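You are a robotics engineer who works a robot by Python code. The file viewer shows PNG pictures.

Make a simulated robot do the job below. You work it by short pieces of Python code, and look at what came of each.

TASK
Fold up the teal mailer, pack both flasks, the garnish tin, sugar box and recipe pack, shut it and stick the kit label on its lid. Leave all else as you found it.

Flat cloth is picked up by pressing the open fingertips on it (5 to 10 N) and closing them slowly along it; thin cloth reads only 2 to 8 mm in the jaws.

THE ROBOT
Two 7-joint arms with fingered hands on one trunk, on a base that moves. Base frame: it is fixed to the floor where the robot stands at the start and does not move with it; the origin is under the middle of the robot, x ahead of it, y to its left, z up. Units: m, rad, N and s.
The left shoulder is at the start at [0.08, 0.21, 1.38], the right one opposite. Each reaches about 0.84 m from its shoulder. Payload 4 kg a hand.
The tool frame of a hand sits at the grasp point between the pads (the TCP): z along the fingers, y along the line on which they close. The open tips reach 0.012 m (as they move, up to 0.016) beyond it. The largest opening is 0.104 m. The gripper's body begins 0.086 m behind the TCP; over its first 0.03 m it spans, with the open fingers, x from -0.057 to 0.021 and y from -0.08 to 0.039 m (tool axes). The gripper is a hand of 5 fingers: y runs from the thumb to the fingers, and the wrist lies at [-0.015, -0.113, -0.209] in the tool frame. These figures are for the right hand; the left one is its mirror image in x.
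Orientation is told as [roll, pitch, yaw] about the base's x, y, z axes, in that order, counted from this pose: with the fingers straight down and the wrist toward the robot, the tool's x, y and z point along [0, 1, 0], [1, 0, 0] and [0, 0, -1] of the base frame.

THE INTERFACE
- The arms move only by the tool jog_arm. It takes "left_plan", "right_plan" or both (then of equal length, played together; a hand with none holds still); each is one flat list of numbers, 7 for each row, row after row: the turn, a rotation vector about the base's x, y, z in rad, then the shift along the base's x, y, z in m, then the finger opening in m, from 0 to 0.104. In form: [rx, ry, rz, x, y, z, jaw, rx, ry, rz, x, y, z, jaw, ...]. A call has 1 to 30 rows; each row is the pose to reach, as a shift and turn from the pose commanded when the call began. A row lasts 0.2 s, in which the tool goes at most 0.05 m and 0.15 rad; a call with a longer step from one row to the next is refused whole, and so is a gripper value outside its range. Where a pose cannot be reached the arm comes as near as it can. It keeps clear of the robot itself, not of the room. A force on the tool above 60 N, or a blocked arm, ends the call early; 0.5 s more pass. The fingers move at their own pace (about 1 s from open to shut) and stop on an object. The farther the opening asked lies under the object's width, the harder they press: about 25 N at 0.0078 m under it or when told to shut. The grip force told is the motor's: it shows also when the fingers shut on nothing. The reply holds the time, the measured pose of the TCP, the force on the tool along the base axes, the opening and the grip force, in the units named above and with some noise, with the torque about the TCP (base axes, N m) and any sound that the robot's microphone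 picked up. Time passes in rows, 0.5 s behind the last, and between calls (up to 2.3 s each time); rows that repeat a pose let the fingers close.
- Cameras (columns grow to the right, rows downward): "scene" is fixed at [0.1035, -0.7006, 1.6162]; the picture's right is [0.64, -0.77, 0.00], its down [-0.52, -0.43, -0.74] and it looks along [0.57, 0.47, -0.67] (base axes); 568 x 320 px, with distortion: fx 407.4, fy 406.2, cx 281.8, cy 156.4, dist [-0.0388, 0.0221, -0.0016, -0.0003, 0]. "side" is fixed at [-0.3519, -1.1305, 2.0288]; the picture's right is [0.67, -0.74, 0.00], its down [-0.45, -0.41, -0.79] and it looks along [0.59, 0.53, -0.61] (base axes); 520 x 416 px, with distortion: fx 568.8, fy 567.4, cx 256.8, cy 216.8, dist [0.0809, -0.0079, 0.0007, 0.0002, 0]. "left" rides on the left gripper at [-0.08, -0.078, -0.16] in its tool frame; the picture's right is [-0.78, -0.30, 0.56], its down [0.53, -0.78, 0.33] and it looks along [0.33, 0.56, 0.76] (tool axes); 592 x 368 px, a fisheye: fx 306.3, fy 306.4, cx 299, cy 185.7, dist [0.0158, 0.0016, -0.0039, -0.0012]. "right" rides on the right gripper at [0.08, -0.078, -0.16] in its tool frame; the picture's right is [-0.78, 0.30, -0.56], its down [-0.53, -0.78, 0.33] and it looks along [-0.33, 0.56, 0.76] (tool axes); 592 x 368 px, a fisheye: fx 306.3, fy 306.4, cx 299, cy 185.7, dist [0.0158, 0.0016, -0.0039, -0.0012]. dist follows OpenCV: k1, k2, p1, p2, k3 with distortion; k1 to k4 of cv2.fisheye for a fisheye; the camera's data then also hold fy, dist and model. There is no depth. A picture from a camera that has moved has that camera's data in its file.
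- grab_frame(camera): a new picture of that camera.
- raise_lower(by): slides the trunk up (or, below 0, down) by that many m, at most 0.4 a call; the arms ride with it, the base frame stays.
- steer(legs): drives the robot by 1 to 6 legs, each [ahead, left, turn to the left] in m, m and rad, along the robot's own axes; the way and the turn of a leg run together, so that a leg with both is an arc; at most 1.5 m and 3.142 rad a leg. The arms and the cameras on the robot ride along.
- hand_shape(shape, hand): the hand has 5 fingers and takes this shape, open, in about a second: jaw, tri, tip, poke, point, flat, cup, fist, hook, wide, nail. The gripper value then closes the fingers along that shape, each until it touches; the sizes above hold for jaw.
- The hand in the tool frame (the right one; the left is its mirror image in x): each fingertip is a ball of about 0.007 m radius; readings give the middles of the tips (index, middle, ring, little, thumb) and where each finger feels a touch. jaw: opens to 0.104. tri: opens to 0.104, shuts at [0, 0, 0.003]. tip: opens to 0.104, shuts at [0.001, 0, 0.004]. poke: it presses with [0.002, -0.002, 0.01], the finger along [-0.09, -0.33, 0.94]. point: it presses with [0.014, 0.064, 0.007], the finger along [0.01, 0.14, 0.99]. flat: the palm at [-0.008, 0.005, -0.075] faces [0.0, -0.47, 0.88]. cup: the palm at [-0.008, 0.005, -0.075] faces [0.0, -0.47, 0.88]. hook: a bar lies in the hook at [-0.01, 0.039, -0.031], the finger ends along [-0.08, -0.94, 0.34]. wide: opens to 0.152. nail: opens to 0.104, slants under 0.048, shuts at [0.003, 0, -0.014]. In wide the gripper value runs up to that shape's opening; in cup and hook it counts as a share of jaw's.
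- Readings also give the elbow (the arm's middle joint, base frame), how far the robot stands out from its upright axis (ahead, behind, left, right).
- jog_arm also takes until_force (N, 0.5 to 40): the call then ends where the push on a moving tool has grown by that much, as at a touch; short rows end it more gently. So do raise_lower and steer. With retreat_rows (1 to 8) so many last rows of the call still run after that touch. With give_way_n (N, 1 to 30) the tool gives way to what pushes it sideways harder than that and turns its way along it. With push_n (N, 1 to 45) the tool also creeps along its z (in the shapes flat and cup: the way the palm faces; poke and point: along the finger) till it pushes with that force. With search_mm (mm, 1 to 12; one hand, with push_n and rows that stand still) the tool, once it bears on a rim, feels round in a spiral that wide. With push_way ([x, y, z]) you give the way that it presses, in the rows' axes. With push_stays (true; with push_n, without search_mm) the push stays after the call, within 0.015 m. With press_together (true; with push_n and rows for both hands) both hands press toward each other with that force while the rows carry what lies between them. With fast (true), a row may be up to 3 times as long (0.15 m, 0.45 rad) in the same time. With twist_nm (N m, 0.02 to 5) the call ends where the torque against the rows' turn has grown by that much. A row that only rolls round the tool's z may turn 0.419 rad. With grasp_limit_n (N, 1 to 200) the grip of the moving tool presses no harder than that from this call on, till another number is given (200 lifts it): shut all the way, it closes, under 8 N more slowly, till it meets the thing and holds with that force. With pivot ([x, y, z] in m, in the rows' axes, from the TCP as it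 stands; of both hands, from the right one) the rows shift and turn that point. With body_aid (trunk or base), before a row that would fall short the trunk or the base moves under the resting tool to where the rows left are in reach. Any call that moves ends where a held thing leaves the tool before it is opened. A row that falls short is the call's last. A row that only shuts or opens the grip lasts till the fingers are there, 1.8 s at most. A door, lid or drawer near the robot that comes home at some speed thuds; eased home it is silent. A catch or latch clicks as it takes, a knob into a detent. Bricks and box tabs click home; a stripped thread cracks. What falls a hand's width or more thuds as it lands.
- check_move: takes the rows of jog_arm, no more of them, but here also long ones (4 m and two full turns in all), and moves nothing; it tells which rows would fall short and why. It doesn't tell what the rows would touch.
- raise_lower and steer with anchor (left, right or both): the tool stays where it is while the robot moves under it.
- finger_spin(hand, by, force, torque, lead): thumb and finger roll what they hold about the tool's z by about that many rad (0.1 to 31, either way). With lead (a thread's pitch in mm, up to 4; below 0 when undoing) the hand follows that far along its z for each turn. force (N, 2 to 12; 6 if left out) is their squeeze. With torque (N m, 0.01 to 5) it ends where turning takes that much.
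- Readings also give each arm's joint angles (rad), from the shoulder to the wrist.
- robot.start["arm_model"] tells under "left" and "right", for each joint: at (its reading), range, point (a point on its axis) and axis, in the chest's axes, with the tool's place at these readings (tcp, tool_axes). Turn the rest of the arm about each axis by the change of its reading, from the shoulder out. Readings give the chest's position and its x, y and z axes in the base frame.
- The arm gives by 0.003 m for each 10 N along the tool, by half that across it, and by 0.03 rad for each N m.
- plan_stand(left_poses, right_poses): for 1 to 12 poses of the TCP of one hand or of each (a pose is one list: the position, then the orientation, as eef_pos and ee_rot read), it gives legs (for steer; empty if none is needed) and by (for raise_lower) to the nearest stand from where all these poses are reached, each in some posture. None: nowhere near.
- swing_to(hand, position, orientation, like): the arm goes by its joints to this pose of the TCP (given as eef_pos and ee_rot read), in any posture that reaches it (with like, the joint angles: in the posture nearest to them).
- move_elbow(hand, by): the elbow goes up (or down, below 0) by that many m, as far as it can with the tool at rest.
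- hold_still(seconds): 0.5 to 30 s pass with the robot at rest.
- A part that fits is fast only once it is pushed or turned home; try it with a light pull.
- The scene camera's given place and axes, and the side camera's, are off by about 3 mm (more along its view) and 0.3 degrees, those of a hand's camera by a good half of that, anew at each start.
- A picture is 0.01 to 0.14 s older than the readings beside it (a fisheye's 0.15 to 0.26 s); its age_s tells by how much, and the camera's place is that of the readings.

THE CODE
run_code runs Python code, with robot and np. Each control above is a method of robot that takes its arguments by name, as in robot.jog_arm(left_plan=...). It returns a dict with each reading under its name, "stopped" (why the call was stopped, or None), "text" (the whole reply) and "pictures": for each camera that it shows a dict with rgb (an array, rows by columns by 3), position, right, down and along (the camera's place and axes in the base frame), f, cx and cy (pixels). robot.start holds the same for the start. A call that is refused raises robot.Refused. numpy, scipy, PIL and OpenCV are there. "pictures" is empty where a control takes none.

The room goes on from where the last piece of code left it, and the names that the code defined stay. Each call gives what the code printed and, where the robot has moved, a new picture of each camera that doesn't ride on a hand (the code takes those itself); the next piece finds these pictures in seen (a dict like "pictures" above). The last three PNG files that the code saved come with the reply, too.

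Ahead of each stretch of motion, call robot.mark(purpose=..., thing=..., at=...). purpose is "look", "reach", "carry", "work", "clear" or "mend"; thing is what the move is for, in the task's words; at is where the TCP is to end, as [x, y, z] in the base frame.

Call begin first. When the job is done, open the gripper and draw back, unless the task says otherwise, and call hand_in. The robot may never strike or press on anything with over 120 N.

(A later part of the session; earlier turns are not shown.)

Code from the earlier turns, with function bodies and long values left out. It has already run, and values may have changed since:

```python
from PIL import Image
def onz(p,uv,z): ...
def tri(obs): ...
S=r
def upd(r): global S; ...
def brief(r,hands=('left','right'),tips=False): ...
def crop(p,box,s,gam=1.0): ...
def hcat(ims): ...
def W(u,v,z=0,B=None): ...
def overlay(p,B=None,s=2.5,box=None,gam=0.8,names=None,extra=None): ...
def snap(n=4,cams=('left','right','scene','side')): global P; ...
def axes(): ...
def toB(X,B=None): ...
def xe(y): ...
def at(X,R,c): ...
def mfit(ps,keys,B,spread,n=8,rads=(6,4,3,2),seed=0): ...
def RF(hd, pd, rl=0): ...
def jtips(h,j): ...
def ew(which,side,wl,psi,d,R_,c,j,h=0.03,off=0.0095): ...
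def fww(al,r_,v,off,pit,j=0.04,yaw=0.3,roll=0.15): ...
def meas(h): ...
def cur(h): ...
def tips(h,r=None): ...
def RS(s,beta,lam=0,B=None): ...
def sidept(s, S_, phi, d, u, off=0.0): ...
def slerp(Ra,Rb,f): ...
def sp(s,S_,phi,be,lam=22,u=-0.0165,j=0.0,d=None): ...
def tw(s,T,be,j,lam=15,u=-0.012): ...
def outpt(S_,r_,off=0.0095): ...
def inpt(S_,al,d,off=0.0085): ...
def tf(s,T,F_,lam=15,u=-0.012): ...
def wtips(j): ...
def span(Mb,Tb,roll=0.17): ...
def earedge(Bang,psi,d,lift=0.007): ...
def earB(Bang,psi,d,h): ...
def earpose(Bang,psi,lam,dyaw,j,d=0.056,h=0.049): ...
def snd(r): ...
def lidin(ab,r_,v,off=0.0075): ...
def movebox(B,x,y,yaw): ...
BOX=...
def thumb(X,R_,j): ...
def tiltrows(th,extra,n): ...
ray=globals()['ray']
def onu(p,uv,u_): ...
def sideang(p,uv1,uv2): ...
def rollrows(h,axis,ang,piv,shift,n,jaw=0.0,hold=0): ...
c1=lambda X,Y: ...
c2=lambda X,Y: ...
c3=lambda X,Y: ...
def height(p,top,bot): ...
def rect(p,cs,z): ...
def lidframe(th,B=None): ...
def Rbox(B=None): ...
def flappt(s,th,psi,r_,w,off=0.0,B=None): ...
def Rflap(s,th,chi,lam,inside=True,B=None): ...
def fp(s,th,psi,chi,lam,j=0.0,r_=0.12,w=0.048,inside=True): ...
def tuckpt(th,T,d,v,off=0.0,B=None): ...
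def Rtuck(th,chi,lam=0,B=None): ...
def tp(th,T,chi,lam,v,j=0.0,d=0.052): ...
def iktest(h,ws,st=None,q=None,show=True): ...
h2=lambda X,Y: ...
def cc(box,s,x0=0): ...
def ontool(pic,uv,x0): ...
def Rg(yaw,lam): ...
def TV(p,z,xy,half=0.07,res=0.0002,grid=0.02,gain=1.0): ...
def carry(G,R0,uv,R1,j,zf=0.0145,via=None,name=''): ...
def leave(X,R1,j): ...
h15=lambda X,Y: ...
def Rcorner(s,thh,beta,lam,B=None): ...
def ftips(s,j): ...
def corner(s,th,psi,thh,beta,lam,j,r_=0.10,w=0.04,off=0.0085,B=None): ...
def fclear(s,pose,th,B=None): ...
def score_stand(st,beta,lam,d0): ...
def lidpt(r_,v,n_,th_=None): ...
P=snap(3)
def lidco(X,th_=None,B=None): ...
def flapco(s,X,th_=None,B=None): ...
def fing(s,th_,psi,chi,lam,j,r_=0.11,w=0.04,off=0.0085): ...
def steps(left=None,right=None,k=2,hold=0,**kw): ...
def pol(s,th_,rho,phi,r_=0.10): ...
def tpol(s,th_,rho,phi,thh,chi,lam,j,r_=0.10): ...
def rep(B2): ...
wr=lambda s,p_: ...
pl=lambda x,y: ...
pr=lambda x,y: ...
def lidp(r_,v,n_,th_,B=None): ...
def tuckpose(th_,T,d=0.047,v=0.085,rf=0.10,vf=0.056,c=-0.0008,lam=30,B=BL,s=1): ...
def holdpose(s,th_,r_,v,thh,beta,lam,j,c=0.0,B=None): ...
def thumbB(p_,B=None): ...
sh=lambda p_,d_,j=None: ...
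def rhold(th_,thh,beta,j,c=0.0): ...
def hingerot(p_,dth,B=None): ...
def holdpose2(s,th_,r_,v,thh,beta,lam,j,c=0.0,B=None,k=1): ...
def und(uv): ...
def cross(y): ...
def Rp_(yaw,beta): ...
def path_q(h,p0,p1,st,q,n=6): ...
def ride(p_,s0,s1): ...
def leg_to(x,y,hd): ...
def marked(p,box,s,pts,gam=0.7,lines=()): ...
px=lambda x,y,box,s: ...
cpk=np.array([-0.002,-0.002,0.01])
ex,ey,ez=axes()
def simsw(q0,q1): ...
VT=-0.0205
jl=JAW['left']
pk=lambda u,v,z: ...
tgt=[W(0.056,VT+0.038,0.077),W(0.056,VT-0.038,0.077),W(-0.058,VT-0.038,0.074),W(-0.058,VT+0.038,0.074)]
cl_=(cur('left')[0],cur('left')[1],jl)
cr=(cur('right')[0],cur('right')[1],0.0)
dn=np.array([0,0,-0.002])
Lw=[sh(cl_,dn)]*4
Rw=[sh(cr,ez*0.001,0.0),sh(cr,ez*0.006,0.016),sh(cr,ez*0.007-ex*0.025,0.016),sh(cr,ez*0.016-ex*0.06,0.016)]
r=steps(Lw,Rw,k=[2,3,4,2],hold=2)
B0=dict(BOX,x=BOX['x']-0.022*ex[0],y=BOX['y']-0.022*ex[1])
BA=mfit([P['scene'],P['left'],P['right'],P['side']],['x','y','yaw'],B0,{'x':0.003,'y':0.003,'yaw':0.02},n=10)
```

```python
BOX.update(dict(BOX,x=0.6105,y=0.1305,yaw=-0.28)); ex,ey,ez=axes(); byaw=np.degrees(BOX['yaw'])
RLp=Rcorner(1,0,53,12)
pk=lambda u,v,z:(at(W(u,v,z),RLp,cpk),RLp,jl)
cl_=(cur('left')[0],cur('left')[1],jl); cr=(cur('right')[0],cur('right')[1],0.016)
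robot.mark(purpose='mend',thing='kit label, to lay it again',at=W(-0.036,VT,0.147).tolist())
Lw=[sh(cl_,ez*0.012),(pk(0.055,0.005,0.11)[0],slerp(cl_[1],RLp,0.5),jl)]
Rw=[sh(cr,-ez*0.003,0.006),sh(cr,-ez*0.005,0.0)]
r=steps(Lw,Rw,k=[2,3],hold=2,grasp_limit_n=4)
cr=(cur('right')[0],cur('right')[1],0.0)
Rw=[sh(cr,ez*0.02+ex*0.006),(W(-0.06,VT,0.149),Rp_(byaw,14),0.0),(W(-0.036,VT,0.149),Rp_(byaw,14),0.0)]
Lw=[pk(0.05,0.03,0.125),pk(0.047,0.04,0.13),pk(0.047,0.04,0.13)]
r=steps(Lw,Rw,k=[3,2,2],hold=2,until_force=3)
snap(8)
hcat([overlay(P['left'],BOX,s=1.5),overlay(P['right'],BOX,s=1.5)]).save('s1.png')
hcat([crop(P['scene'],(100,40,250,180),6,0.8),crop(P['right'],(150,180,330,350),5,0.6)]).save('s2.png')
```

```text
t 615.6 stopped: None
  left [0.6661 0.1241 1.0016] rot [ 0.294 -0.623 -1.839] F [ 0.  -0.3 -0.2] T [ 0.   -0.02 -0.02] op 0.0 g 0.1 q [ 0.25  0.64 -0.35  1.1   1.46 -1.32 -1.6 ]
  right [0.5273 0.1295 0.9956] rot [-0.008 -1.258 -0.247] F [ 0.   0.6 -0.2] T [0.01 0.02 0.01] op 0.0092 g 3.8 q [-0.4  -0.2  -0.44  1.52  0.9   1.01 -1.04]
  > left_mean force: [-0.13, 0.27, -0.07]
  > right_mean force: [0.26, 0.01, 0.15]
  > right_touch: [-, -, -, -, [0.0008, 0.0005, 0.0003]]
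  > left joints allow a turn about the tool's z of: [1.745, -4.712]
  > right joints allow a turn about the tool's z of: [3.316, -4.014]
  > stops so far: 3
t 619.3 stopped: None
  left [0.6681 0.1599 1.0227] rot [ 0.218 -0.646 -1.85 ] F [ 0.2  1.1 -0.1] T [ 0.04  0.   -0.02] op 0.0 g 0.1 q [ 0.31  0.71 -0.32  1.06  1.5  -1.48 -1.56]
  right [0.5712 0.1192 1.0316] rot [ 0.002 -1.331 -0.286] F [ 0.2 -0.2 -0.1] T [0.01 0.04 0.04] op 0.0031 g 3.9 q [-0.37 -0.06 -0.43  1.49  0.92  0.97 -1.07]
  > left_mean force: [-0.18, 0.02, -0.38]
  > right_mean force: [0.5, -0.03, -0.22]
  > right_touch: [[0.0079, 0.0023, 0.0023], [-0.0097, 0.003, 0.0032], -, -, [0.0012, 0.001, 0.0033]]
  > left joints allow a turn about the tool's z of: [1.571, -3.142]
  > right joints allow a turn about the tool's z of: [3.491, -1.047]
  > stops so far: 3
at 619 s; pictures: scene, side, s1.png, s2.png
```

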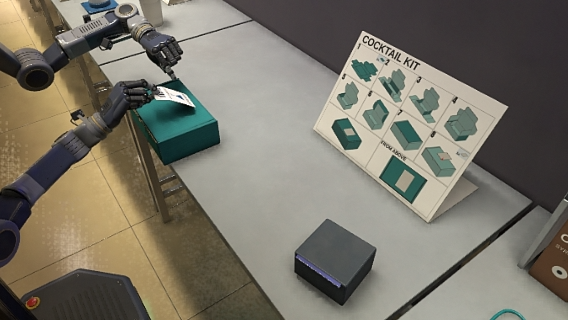

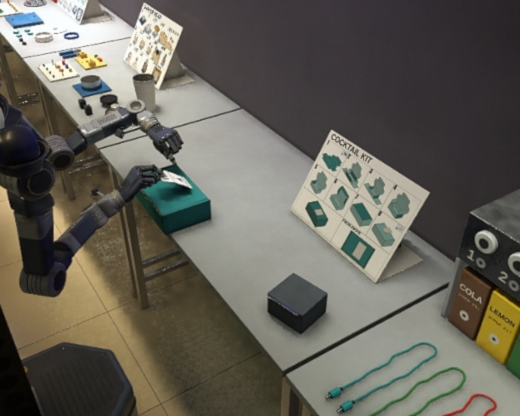

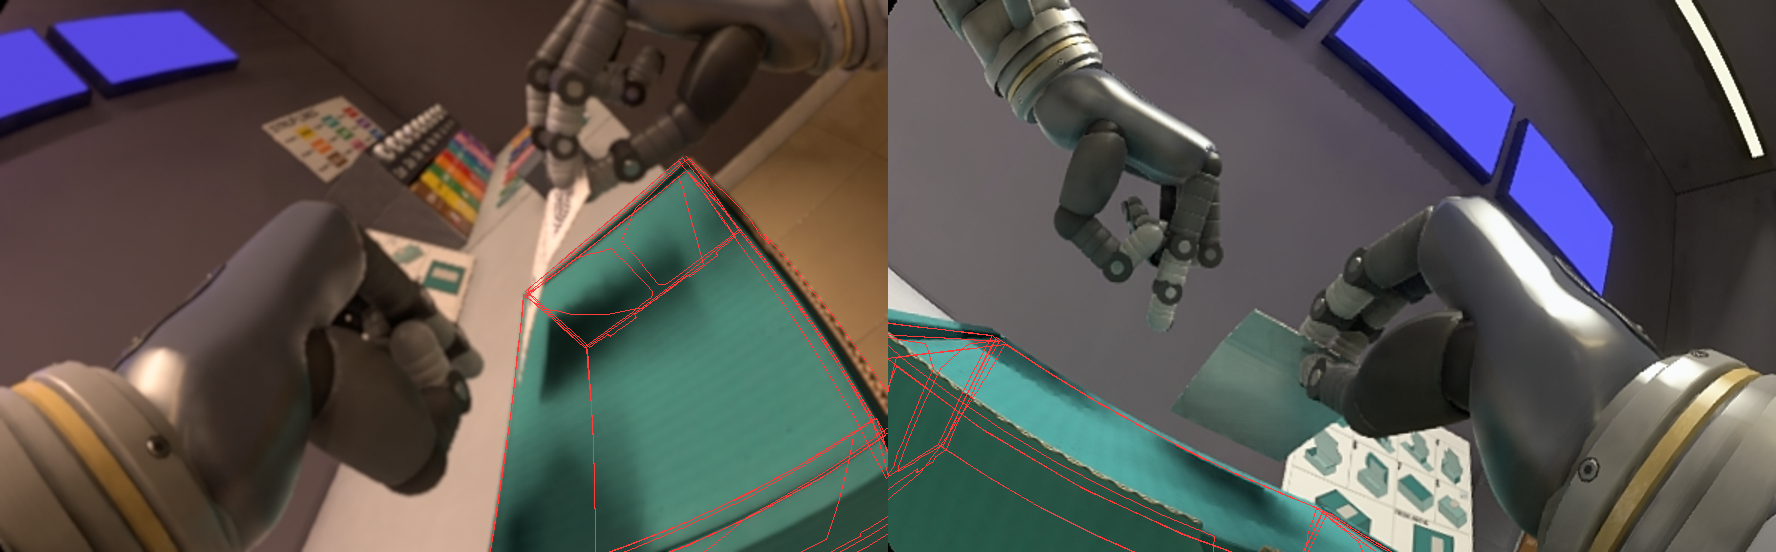

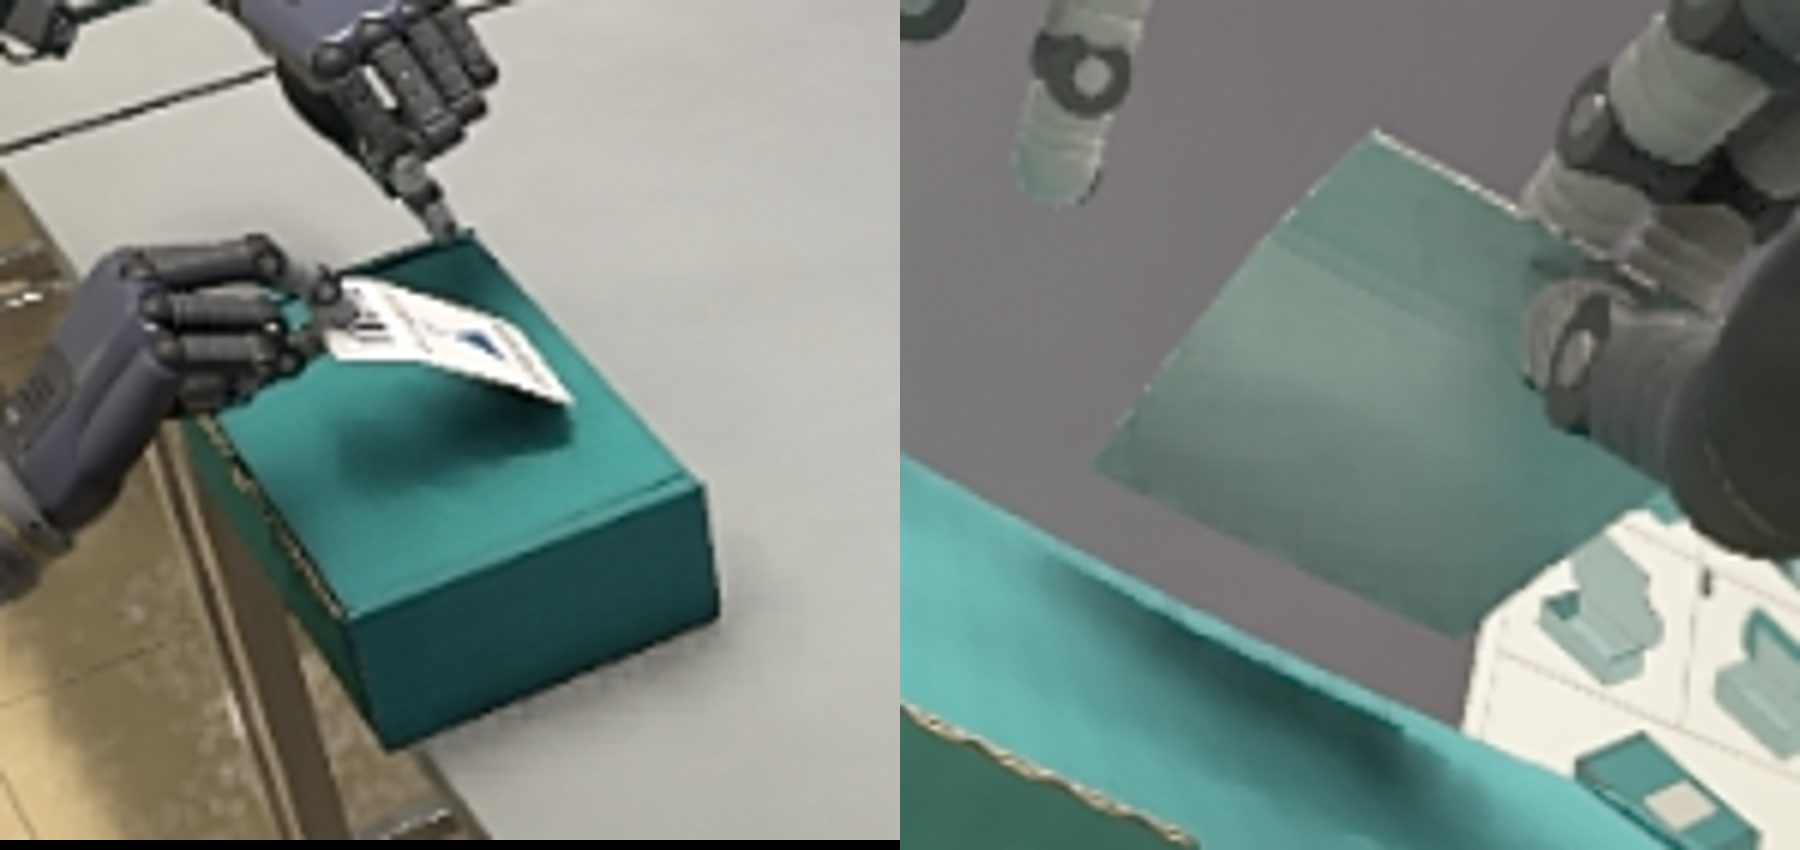

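```python
pR,RR_=meas('right'); sb=(100,40); rb=(150,180)
for nm,a_,b_ in (('far-left',(1093-900,466),(513,323)),('far-right',(1456-900,639),(574,406))):
    X,e=tri([(P['right'],px(*a_,rb,5)),(P['scene'],px(*b_,sb,6))]); print(nm,toB(X),e,RR_.T@(X-pR))
# box top corners as the scene camera sees them
cs={'FR':(352,619),'BR':(708,483),'BL':(472,230)}
for k_,q_ in cs.items(): print(k_,toB(onz(P['scene'],px(*q_,sb,6),0.9615)[0]))
for k_,q_ in {'FRb':(390,750),'BRb':(720,617)}.items(): print(k_,toB(onz(P['scene'],px(*q_,sb,6),0.880)[0]))
p=P['right']; o=RR_.T@(p['position']-pR)
for nm,q_ in (('near-left',(1375-900,128)),('k',(1265-900,240)),('m',(1180-900,350)),('far-left',(1093-900,466))):
    v=RR_.T@ray(p,px(*q_,rb,5))[0]; print(nm,[np.round(o+v*(x0-o[0])/v[0],4) for x0 in (0.038,)])
print(S['right_fingertips'])
crop(P['right'],(180,195,320,320),8,1.0).save('s1.png')
a=np.asarray(P['right']['rgb'])[195:320,180:320].astype(float).mean(2); from scipy.ndimage import gaussian_filter as gf
hp=a-gf(a,3); Image.fromarray(np.clip(128+hp*18,0,255).astype(np.uint8)).resize((1120,1000),Image.BICUBIC).save('s2.png')
```

```text
far-left [0.061  0.0112 0.0964] [0.0007, 0.0007] [ 0.0332 -0.028   0.1051]
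far-right [ 0.0567 -0.0638  0.097 ] [0.0022, 0.0022] [-0.0417 -0.0284  0.1012]
FR [-0.0764 -0.1274  0.0785]
BR [ 0.0878 -0.1286  0.0785]
BL [0.087  0.1255 0.0785]
FRb [-0.0742 -0.1206 -0.003 ]
BRb [ 0.0871 -0.1227 -0.003 ]
near-left [array([0.038 , 0.0088, 0.0083])]
k [array([ 0.038 , -0.0004,  0.0374])]
m [array([ 0.038 , -0.0147,  0.0576])]
far-left [array([ 0.038 , -0.032 ,  0.0808])]
[[0.0077, 0.0086, 0.0037], [-0.0092, 0.0082, 0.0025], [-0.0247, -0.0049, -0.0626], [-0.0367, -0.0071, -0.0666], [0.0009, -0.0061, 0.0026]]
at 619 s; pictures: s1.png, s2.png
```

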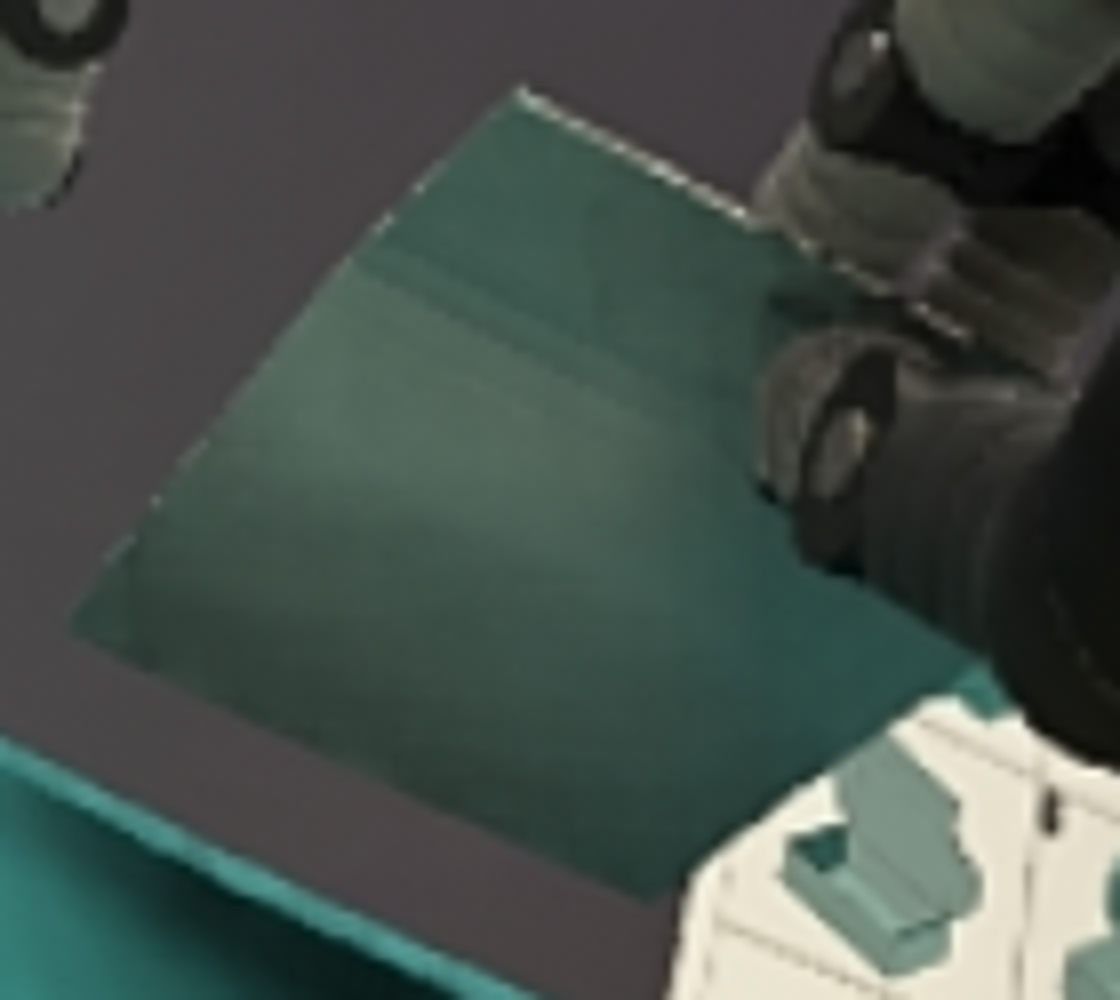

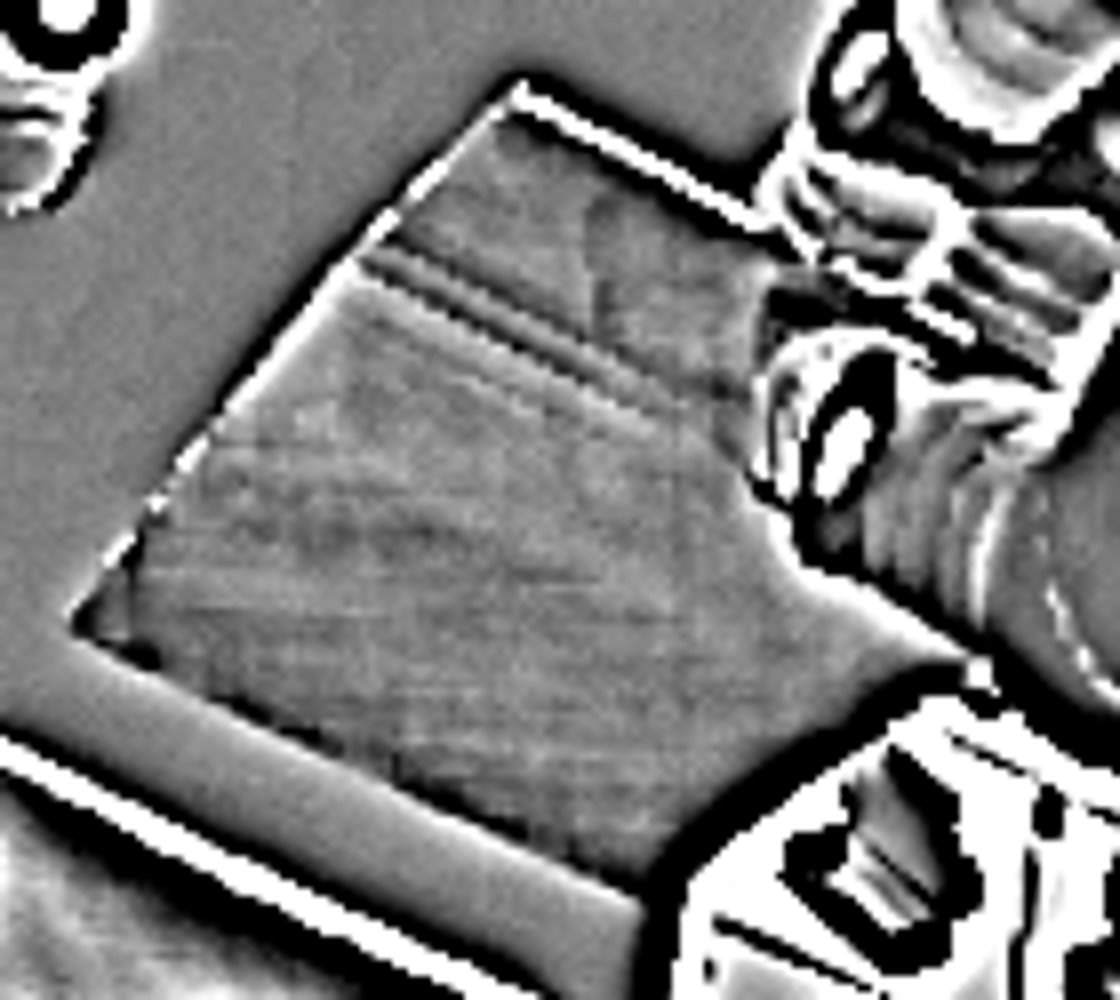

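```python
hy=byaw+2.5
Rw=[(W(-0.0372,VT,0.131),Rp_(hy,14),0.0),(W(-0.043,VT,0.117),Rp_(hy,16),0.0),(W(-0.046,VT,0.107),Rp_(hy,19),0.0),(W(-0.046,VT,0.099),Rp_(hy,24),0.0)]
Lw=[pk(0.04,0.03,0.128),pk(0.035,0.01,0.12),pk(0.032,-0.008,0.108),pk(0.031,-0.016,0.096)]
robot.mark(purpose='mend',thing='kit label, onto the lid',at=Rw[-1][0].tolist())
r=steps(Lw,Rw,k=2)
robot.mark(purpose='work',thing='kit label, pressed on',at=pk(0.031,-0.016,0.072)[0].tolist())
r=steps(left=[pk(0.031,-0.016,0.078),pk(0.031,-0.016,0.068)],k=[3,5],hold=2,until_force=12); print(toB(tips('left')[0]))
r=upd(robot.hold_still(seconds=0.5)); brief(r)
snap(8)
tgt=[W(0.061,VT+0.038,0.077),W(0.061,VT-0.038,0.077),W(-0.053,VT-0.038,0.074),W(-0.053,VT+0.038,0.074)]
hcat([crop(P['left'],(250,20,592,368),2.6,0.7),marked(P['scene'],(105,45,245,175),6.9,[],0.8,[tgt])]).save('s1.png')
```

```text
t 621.3 stopped: None
  left [0.6374 0.1115 0.9884] rot [ 0.2   -0.648 -1.852] F [ 0.8 -0.5  0.3] T [0.01 0.01 0.01] op 0.0 g 0.1 q [ 0.22  0.62 -0.34  1.08  1.48 -1.37 -1.58]
  right [0.561  0.1245 0.9816] rot [-0.006 -1.148 -0.229] F [-0.8 -0.5  1.2] T [-0.01 -0.02 -0.06] op 0.0034 g 3.6 q [-0.35 -0.14 -0.44  1.52  1.03  0.85 -1.12]
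  > right_touch: [[0.0073, 0.0012, 0.0031], [-0.0093, 0.0022, 0.003], -, -, [0.0009, 0.0012, 0.0029]]
  > left joints allow a turn about the tool's z of: [1.745, -3.491]
  > right joints allow a turn about the tool's z of: [3.316, -3.665]
  > stops so far: 3
t 623.9 stopped: stopped in row 10 (left hand): the force on the tool changed by as much as was asked; the commanded pose now lies on the row's line, as far along as the tool got
  left [0.637  0.1129 0.9673] rot [ 0.22  -0.658 -1.853] F [-0.2 -1.   2.8] T [ 0.03 -0.01  0.01] op 0.0 g 0.1 q [ 0.21  0.6  -0.33  1.04  1.49 -1.35 -1.66]
  > left_mean force: [-2.33, 3.15, 11.48]
  > left_touch: [[-0.0031, -0.0029, 0.0078], -, -, -, -]
  > right_mean force: [0.21, -1.02, 0.32]
  > right_touch: [[0.0081, 0.001, 0.0032], [-0.0092, 0.0022, 0.003], -, -, [0.0015, 0.001, 0.0018]]
  > left joints allow a turn about the tool's z of: [1.745, -4.363]
  > stops so far: 3
  > stopped in row 10 (left hand): the force on the tool changed by as much as was asked; the commanded pose now lies on the row's line, as far along as the tool got
[ 0.0286 -0.0119  0.0818]
t 624.4 stopped: None
  left [0.637  0.113  0.9672] rot [ 0.22  -0.658 -1.853] F [-0.5 -0.6  3.4] T [0.01 0.04 0.02] op 0.0 g 0.1 q [ 0.21  0.6  -0.33  1.04  1.49 -1.35 -1.66]
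  right [0.5608 0.1244 0.9813] rot [-0.006 -1.15  -0.229] F [0.2 0.6 0. ] T [0.02 0.02 0.03] op 0.0036 g 4.0 q [-0.35 -0.14 -0.44  1.52  1.03  0.85 -1.12]
  > left_mean force: [-0.24, -0.55, 4.05]
  > left_touch: [[-0.0032, -0.0027, 0.0074], -, -, -, -]
  > right_mean force: [0.36, 0.42, -0.01]
  > right_touch: [[0.007, 0.0012, 0.0025], [-0.0087, 0.0023, 0.0032], -, -, [0.0006, 0.0012, 0.0027]]
  > stops so far: 3
at 624 s; pictures: scene, side, s1.png
```

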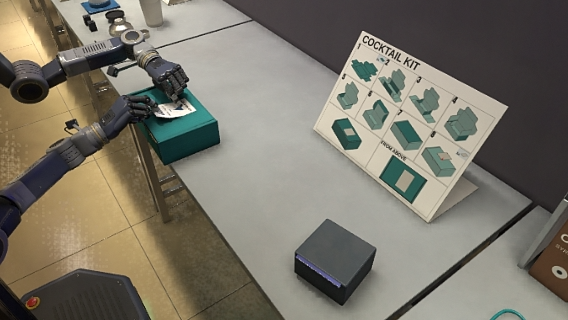

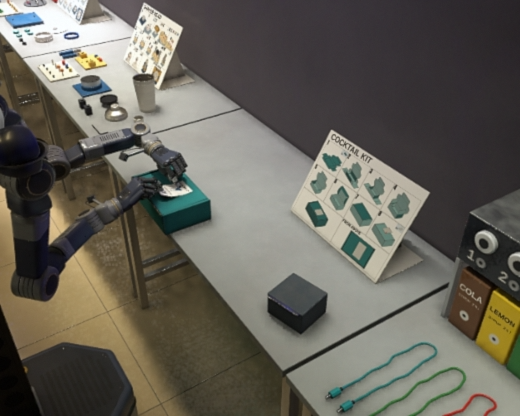

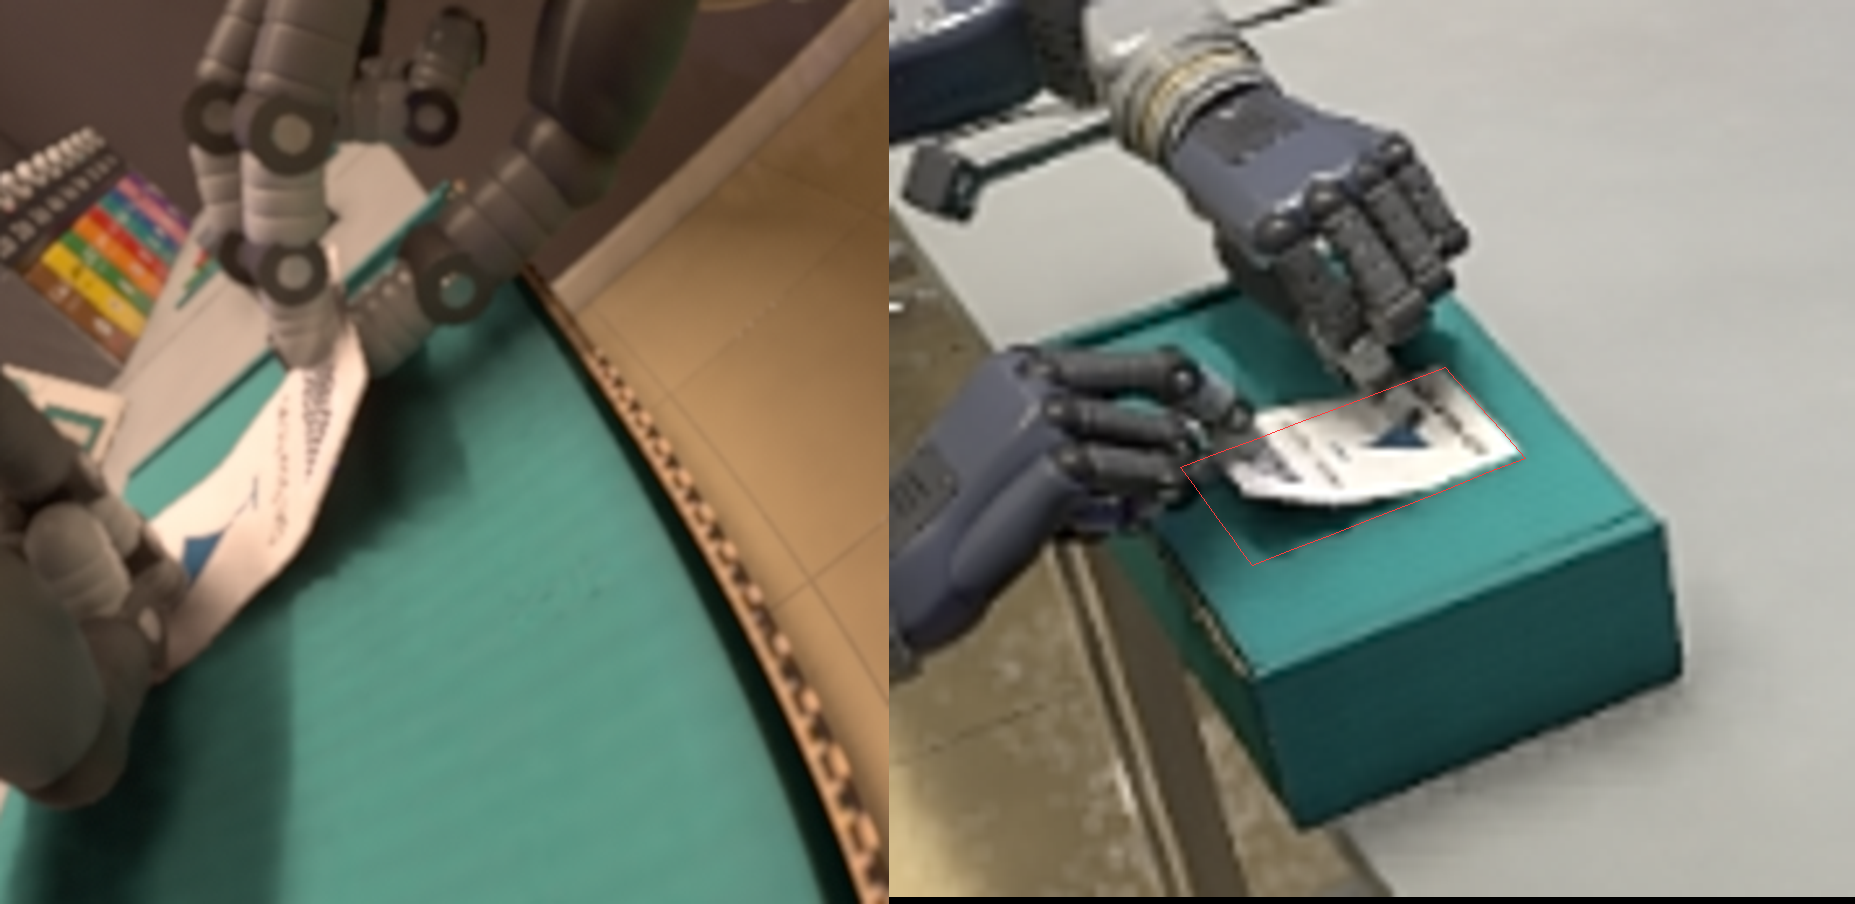

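```python
cl_=(meas('left')[0],meas('left')[1],jl)
r=steps(left=[sh(cl_,-ez*0.004)],k=3,hold=2)
T0_=toB(tips('right')[4]); print(T0_)
def thp(du,dz,b_,j): return thumb(W(T0_[0]+du,T0_[1],T0_[2]+dz),Rp_(hy,b_),j)
Rw=[thp(0,0,25,0.014),thp(-0.001,0,38,0.014),thp(-0.004,0,52,0.014),thp(-0.012,0.001,56,0.014)]
print(cur('right')[0],[p_[0] for p_ in Rw])
iktest('right',Rw)
robot.mark(purpose='clear',thing='kit label, peeled off the thumb',at=Rw[-1][0].tolist())
r=steps(right=Rw,k=[3,3,4,4],hold=2,until_force=6); print(snd(r),r['left_contact_force'])
snap(8)
hcat([crop(P['left'],(250,20,592,368),2.6,0.7),marked(P['scene'],(105,45,245,175),6.9,[],0.8,[tgt])]).save('s1.png')
crop(P['right'],(100,120,400,368),4,0.7).save('s2.png')
```

```text
t 625.5 stopped: None
  left [0.6362 0.1127 0.9662] rot [ 0.221 -0.66  -1.855] F [-0.7  0.2  7.1] T [ 0.   -0.01 -0.05] op 0.0 g 0.0 q [ 0.21  0.6  -0.33  1.03  1.49 -1.35 -1.66]
  > left_mean force: [-0.99, 0.82, 7.76]
  > left_touch: [[-0.0033, -0.0023, 0.0062], -, -, -, -]
  > right_mean force: [0.55, 0.67, -0.07]
  > right_touch: [[0.0071, 0.0005, 0.0019], [-0.0091, 0.0017, 0.0028], -, -, [0.0008, 0.0015, 0.0029]]
  > left joints allow a turn about the tool's z of: [1.745, -4.538]
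  > stops so far: 3
[-0.0463 -0.0186  0.0918]
[0.5608 0.1245 0.9814] [array([0.5644, 0.1245, 0.9896]), array([0.5666, 0.1241, 0.9884]), array([0.5667, 0.1242, 0.9864]), array([0.5598, 0.1262, 0.9866])]
[0.564 0.125 0.99 ] [-0.34 -0.12 -0.44  1.54  1.09  0.82 -1.17] 0.0 0.0 [0.07 0.02 1.  ]
[0.567 0.124 0.988] [-0.31 -0.11 -0.46  1.7   1.59  0.74 -1.64] 0.0 0.001 [0.07 0.02 1.  ]
[0.567 0.124 0.986] [-0.31 -0.02 -0.46  1.82  2.13  0.88 -2.12] 0.0 0.0 [0.1  0.02 0.99]
[0.56  0.126 0.987] [-0.32  0.   -0.46  1.85  2.24  0.96 -2.21] 0.0 0.0 [0.11 0.02 0.99]
t 629.2 stopped: None
  right [0.5601 0.1253 0.9891] rot [ 0.005 -0.6   -0.235] F [ 0.  -0.9 -0.4] T [ 0.04 -0.03  0.01] op 0.013 g 0.1 q [-0.26 -0.   -0.52  1.87  2.22  0.97 -2.21]
  > left_mean force: [-0.64, 2.7, 6.17]
  > left_touch: [[-0.0026, 0.0009, 0.0079], -, -, -, -]
  > right_mean force: [-0.09, 0.09, 0.04]
  > right joints allow a turn about the tool's z of: [5.061, -0.349]
  > stops so far: 3
[] [-0.5, 3.0, 7.2]
at 629 s; pictures: scene, side, s1.png, s2.png
```

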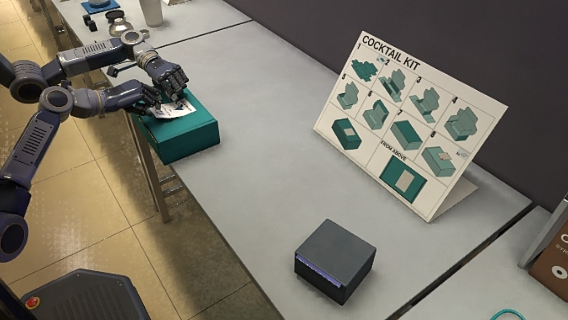

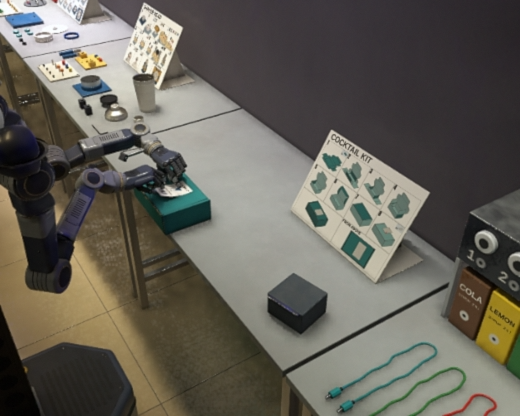

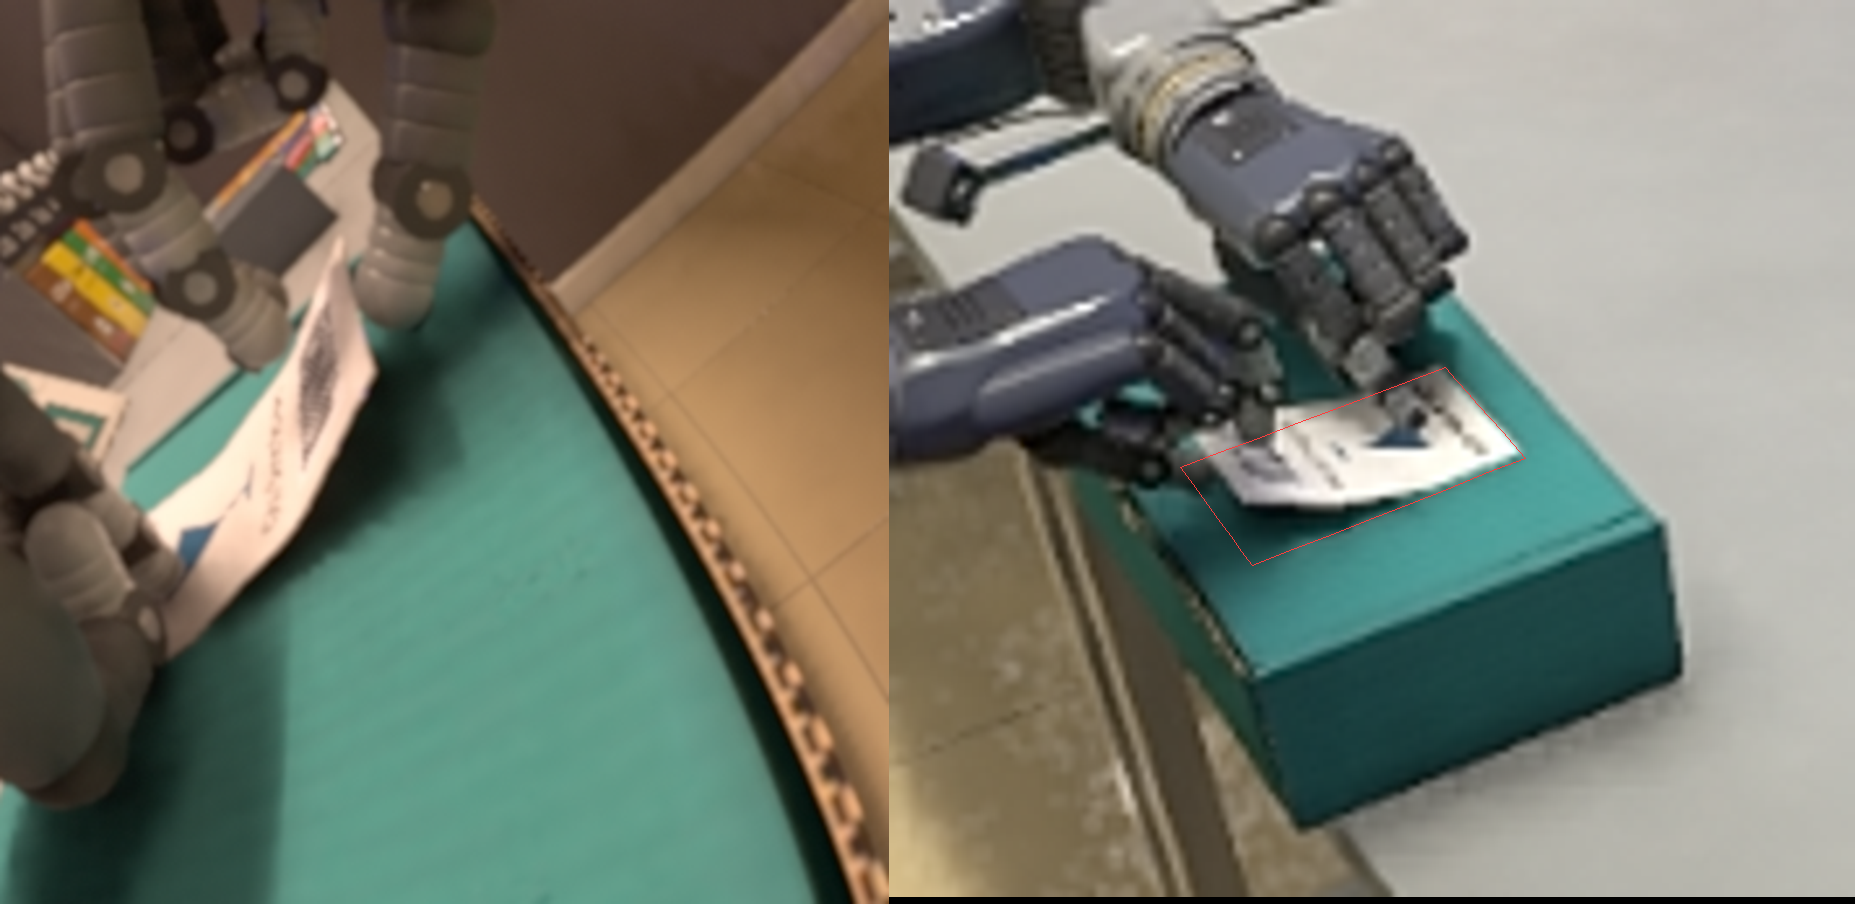

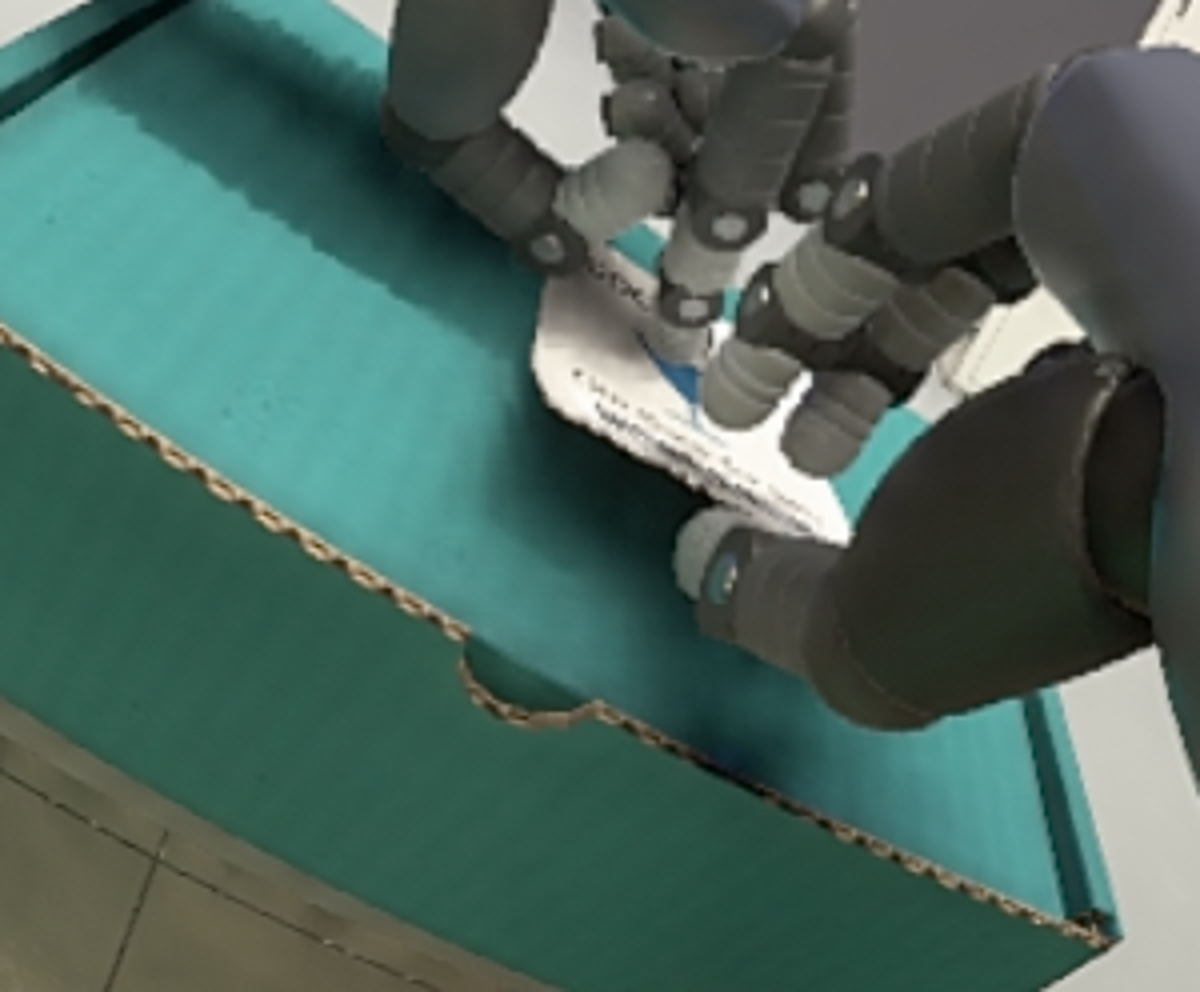

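```python
Rw=[thp(-0.024,0.002,56,0.014),thp(-0.04,0.01,52,0.014),thp(-0.075,0.025,45,0.014)]
robot.mark(purpose='clear',thing='kit label',at=Rw[-1][0].tolist())
r=steps(right=Rw,k=[3,3,3],hold=2,until_force=3); print(snd(r),r['left_contact_force'])
snap(8)
hcat([crop(P['left'],(250,20,592,368),2.6,0.7),marked(P['scene'],(105,45,245,175),6.9,[],0.8,[tgt])]).save('s1.png')
crop(P['right'],(100,120,400,368),4,0.7).save('s2.png')
```

```text
t 632.9 stopped: None
  right [0.4961 0.1461 1.0108] rot [-0.008 -0.778 -0.238] F [-0.3  0.7 -0.1] T [0.   0.04 0.01] op 0.013 g 0.0 q [-0.36 -0.24 -0.6   1.96  1.76  0.96 -1.92]
  > left_mean force: [-0.98, 2.4, 6.23]
  > left_touch: [[-0.0021, 0.0006, 0.0072], -, -, -, -]
  > right_mean force: [-0.27, 0.01, 0.01]
  > right joints allow a turn about the tool's z of: [4.538, -0.524]
  > stops so far: 3
[] [-1.1, 3.0, 6.6]
at 633 s; pictures: scene, side, s1.png, s2.png
```

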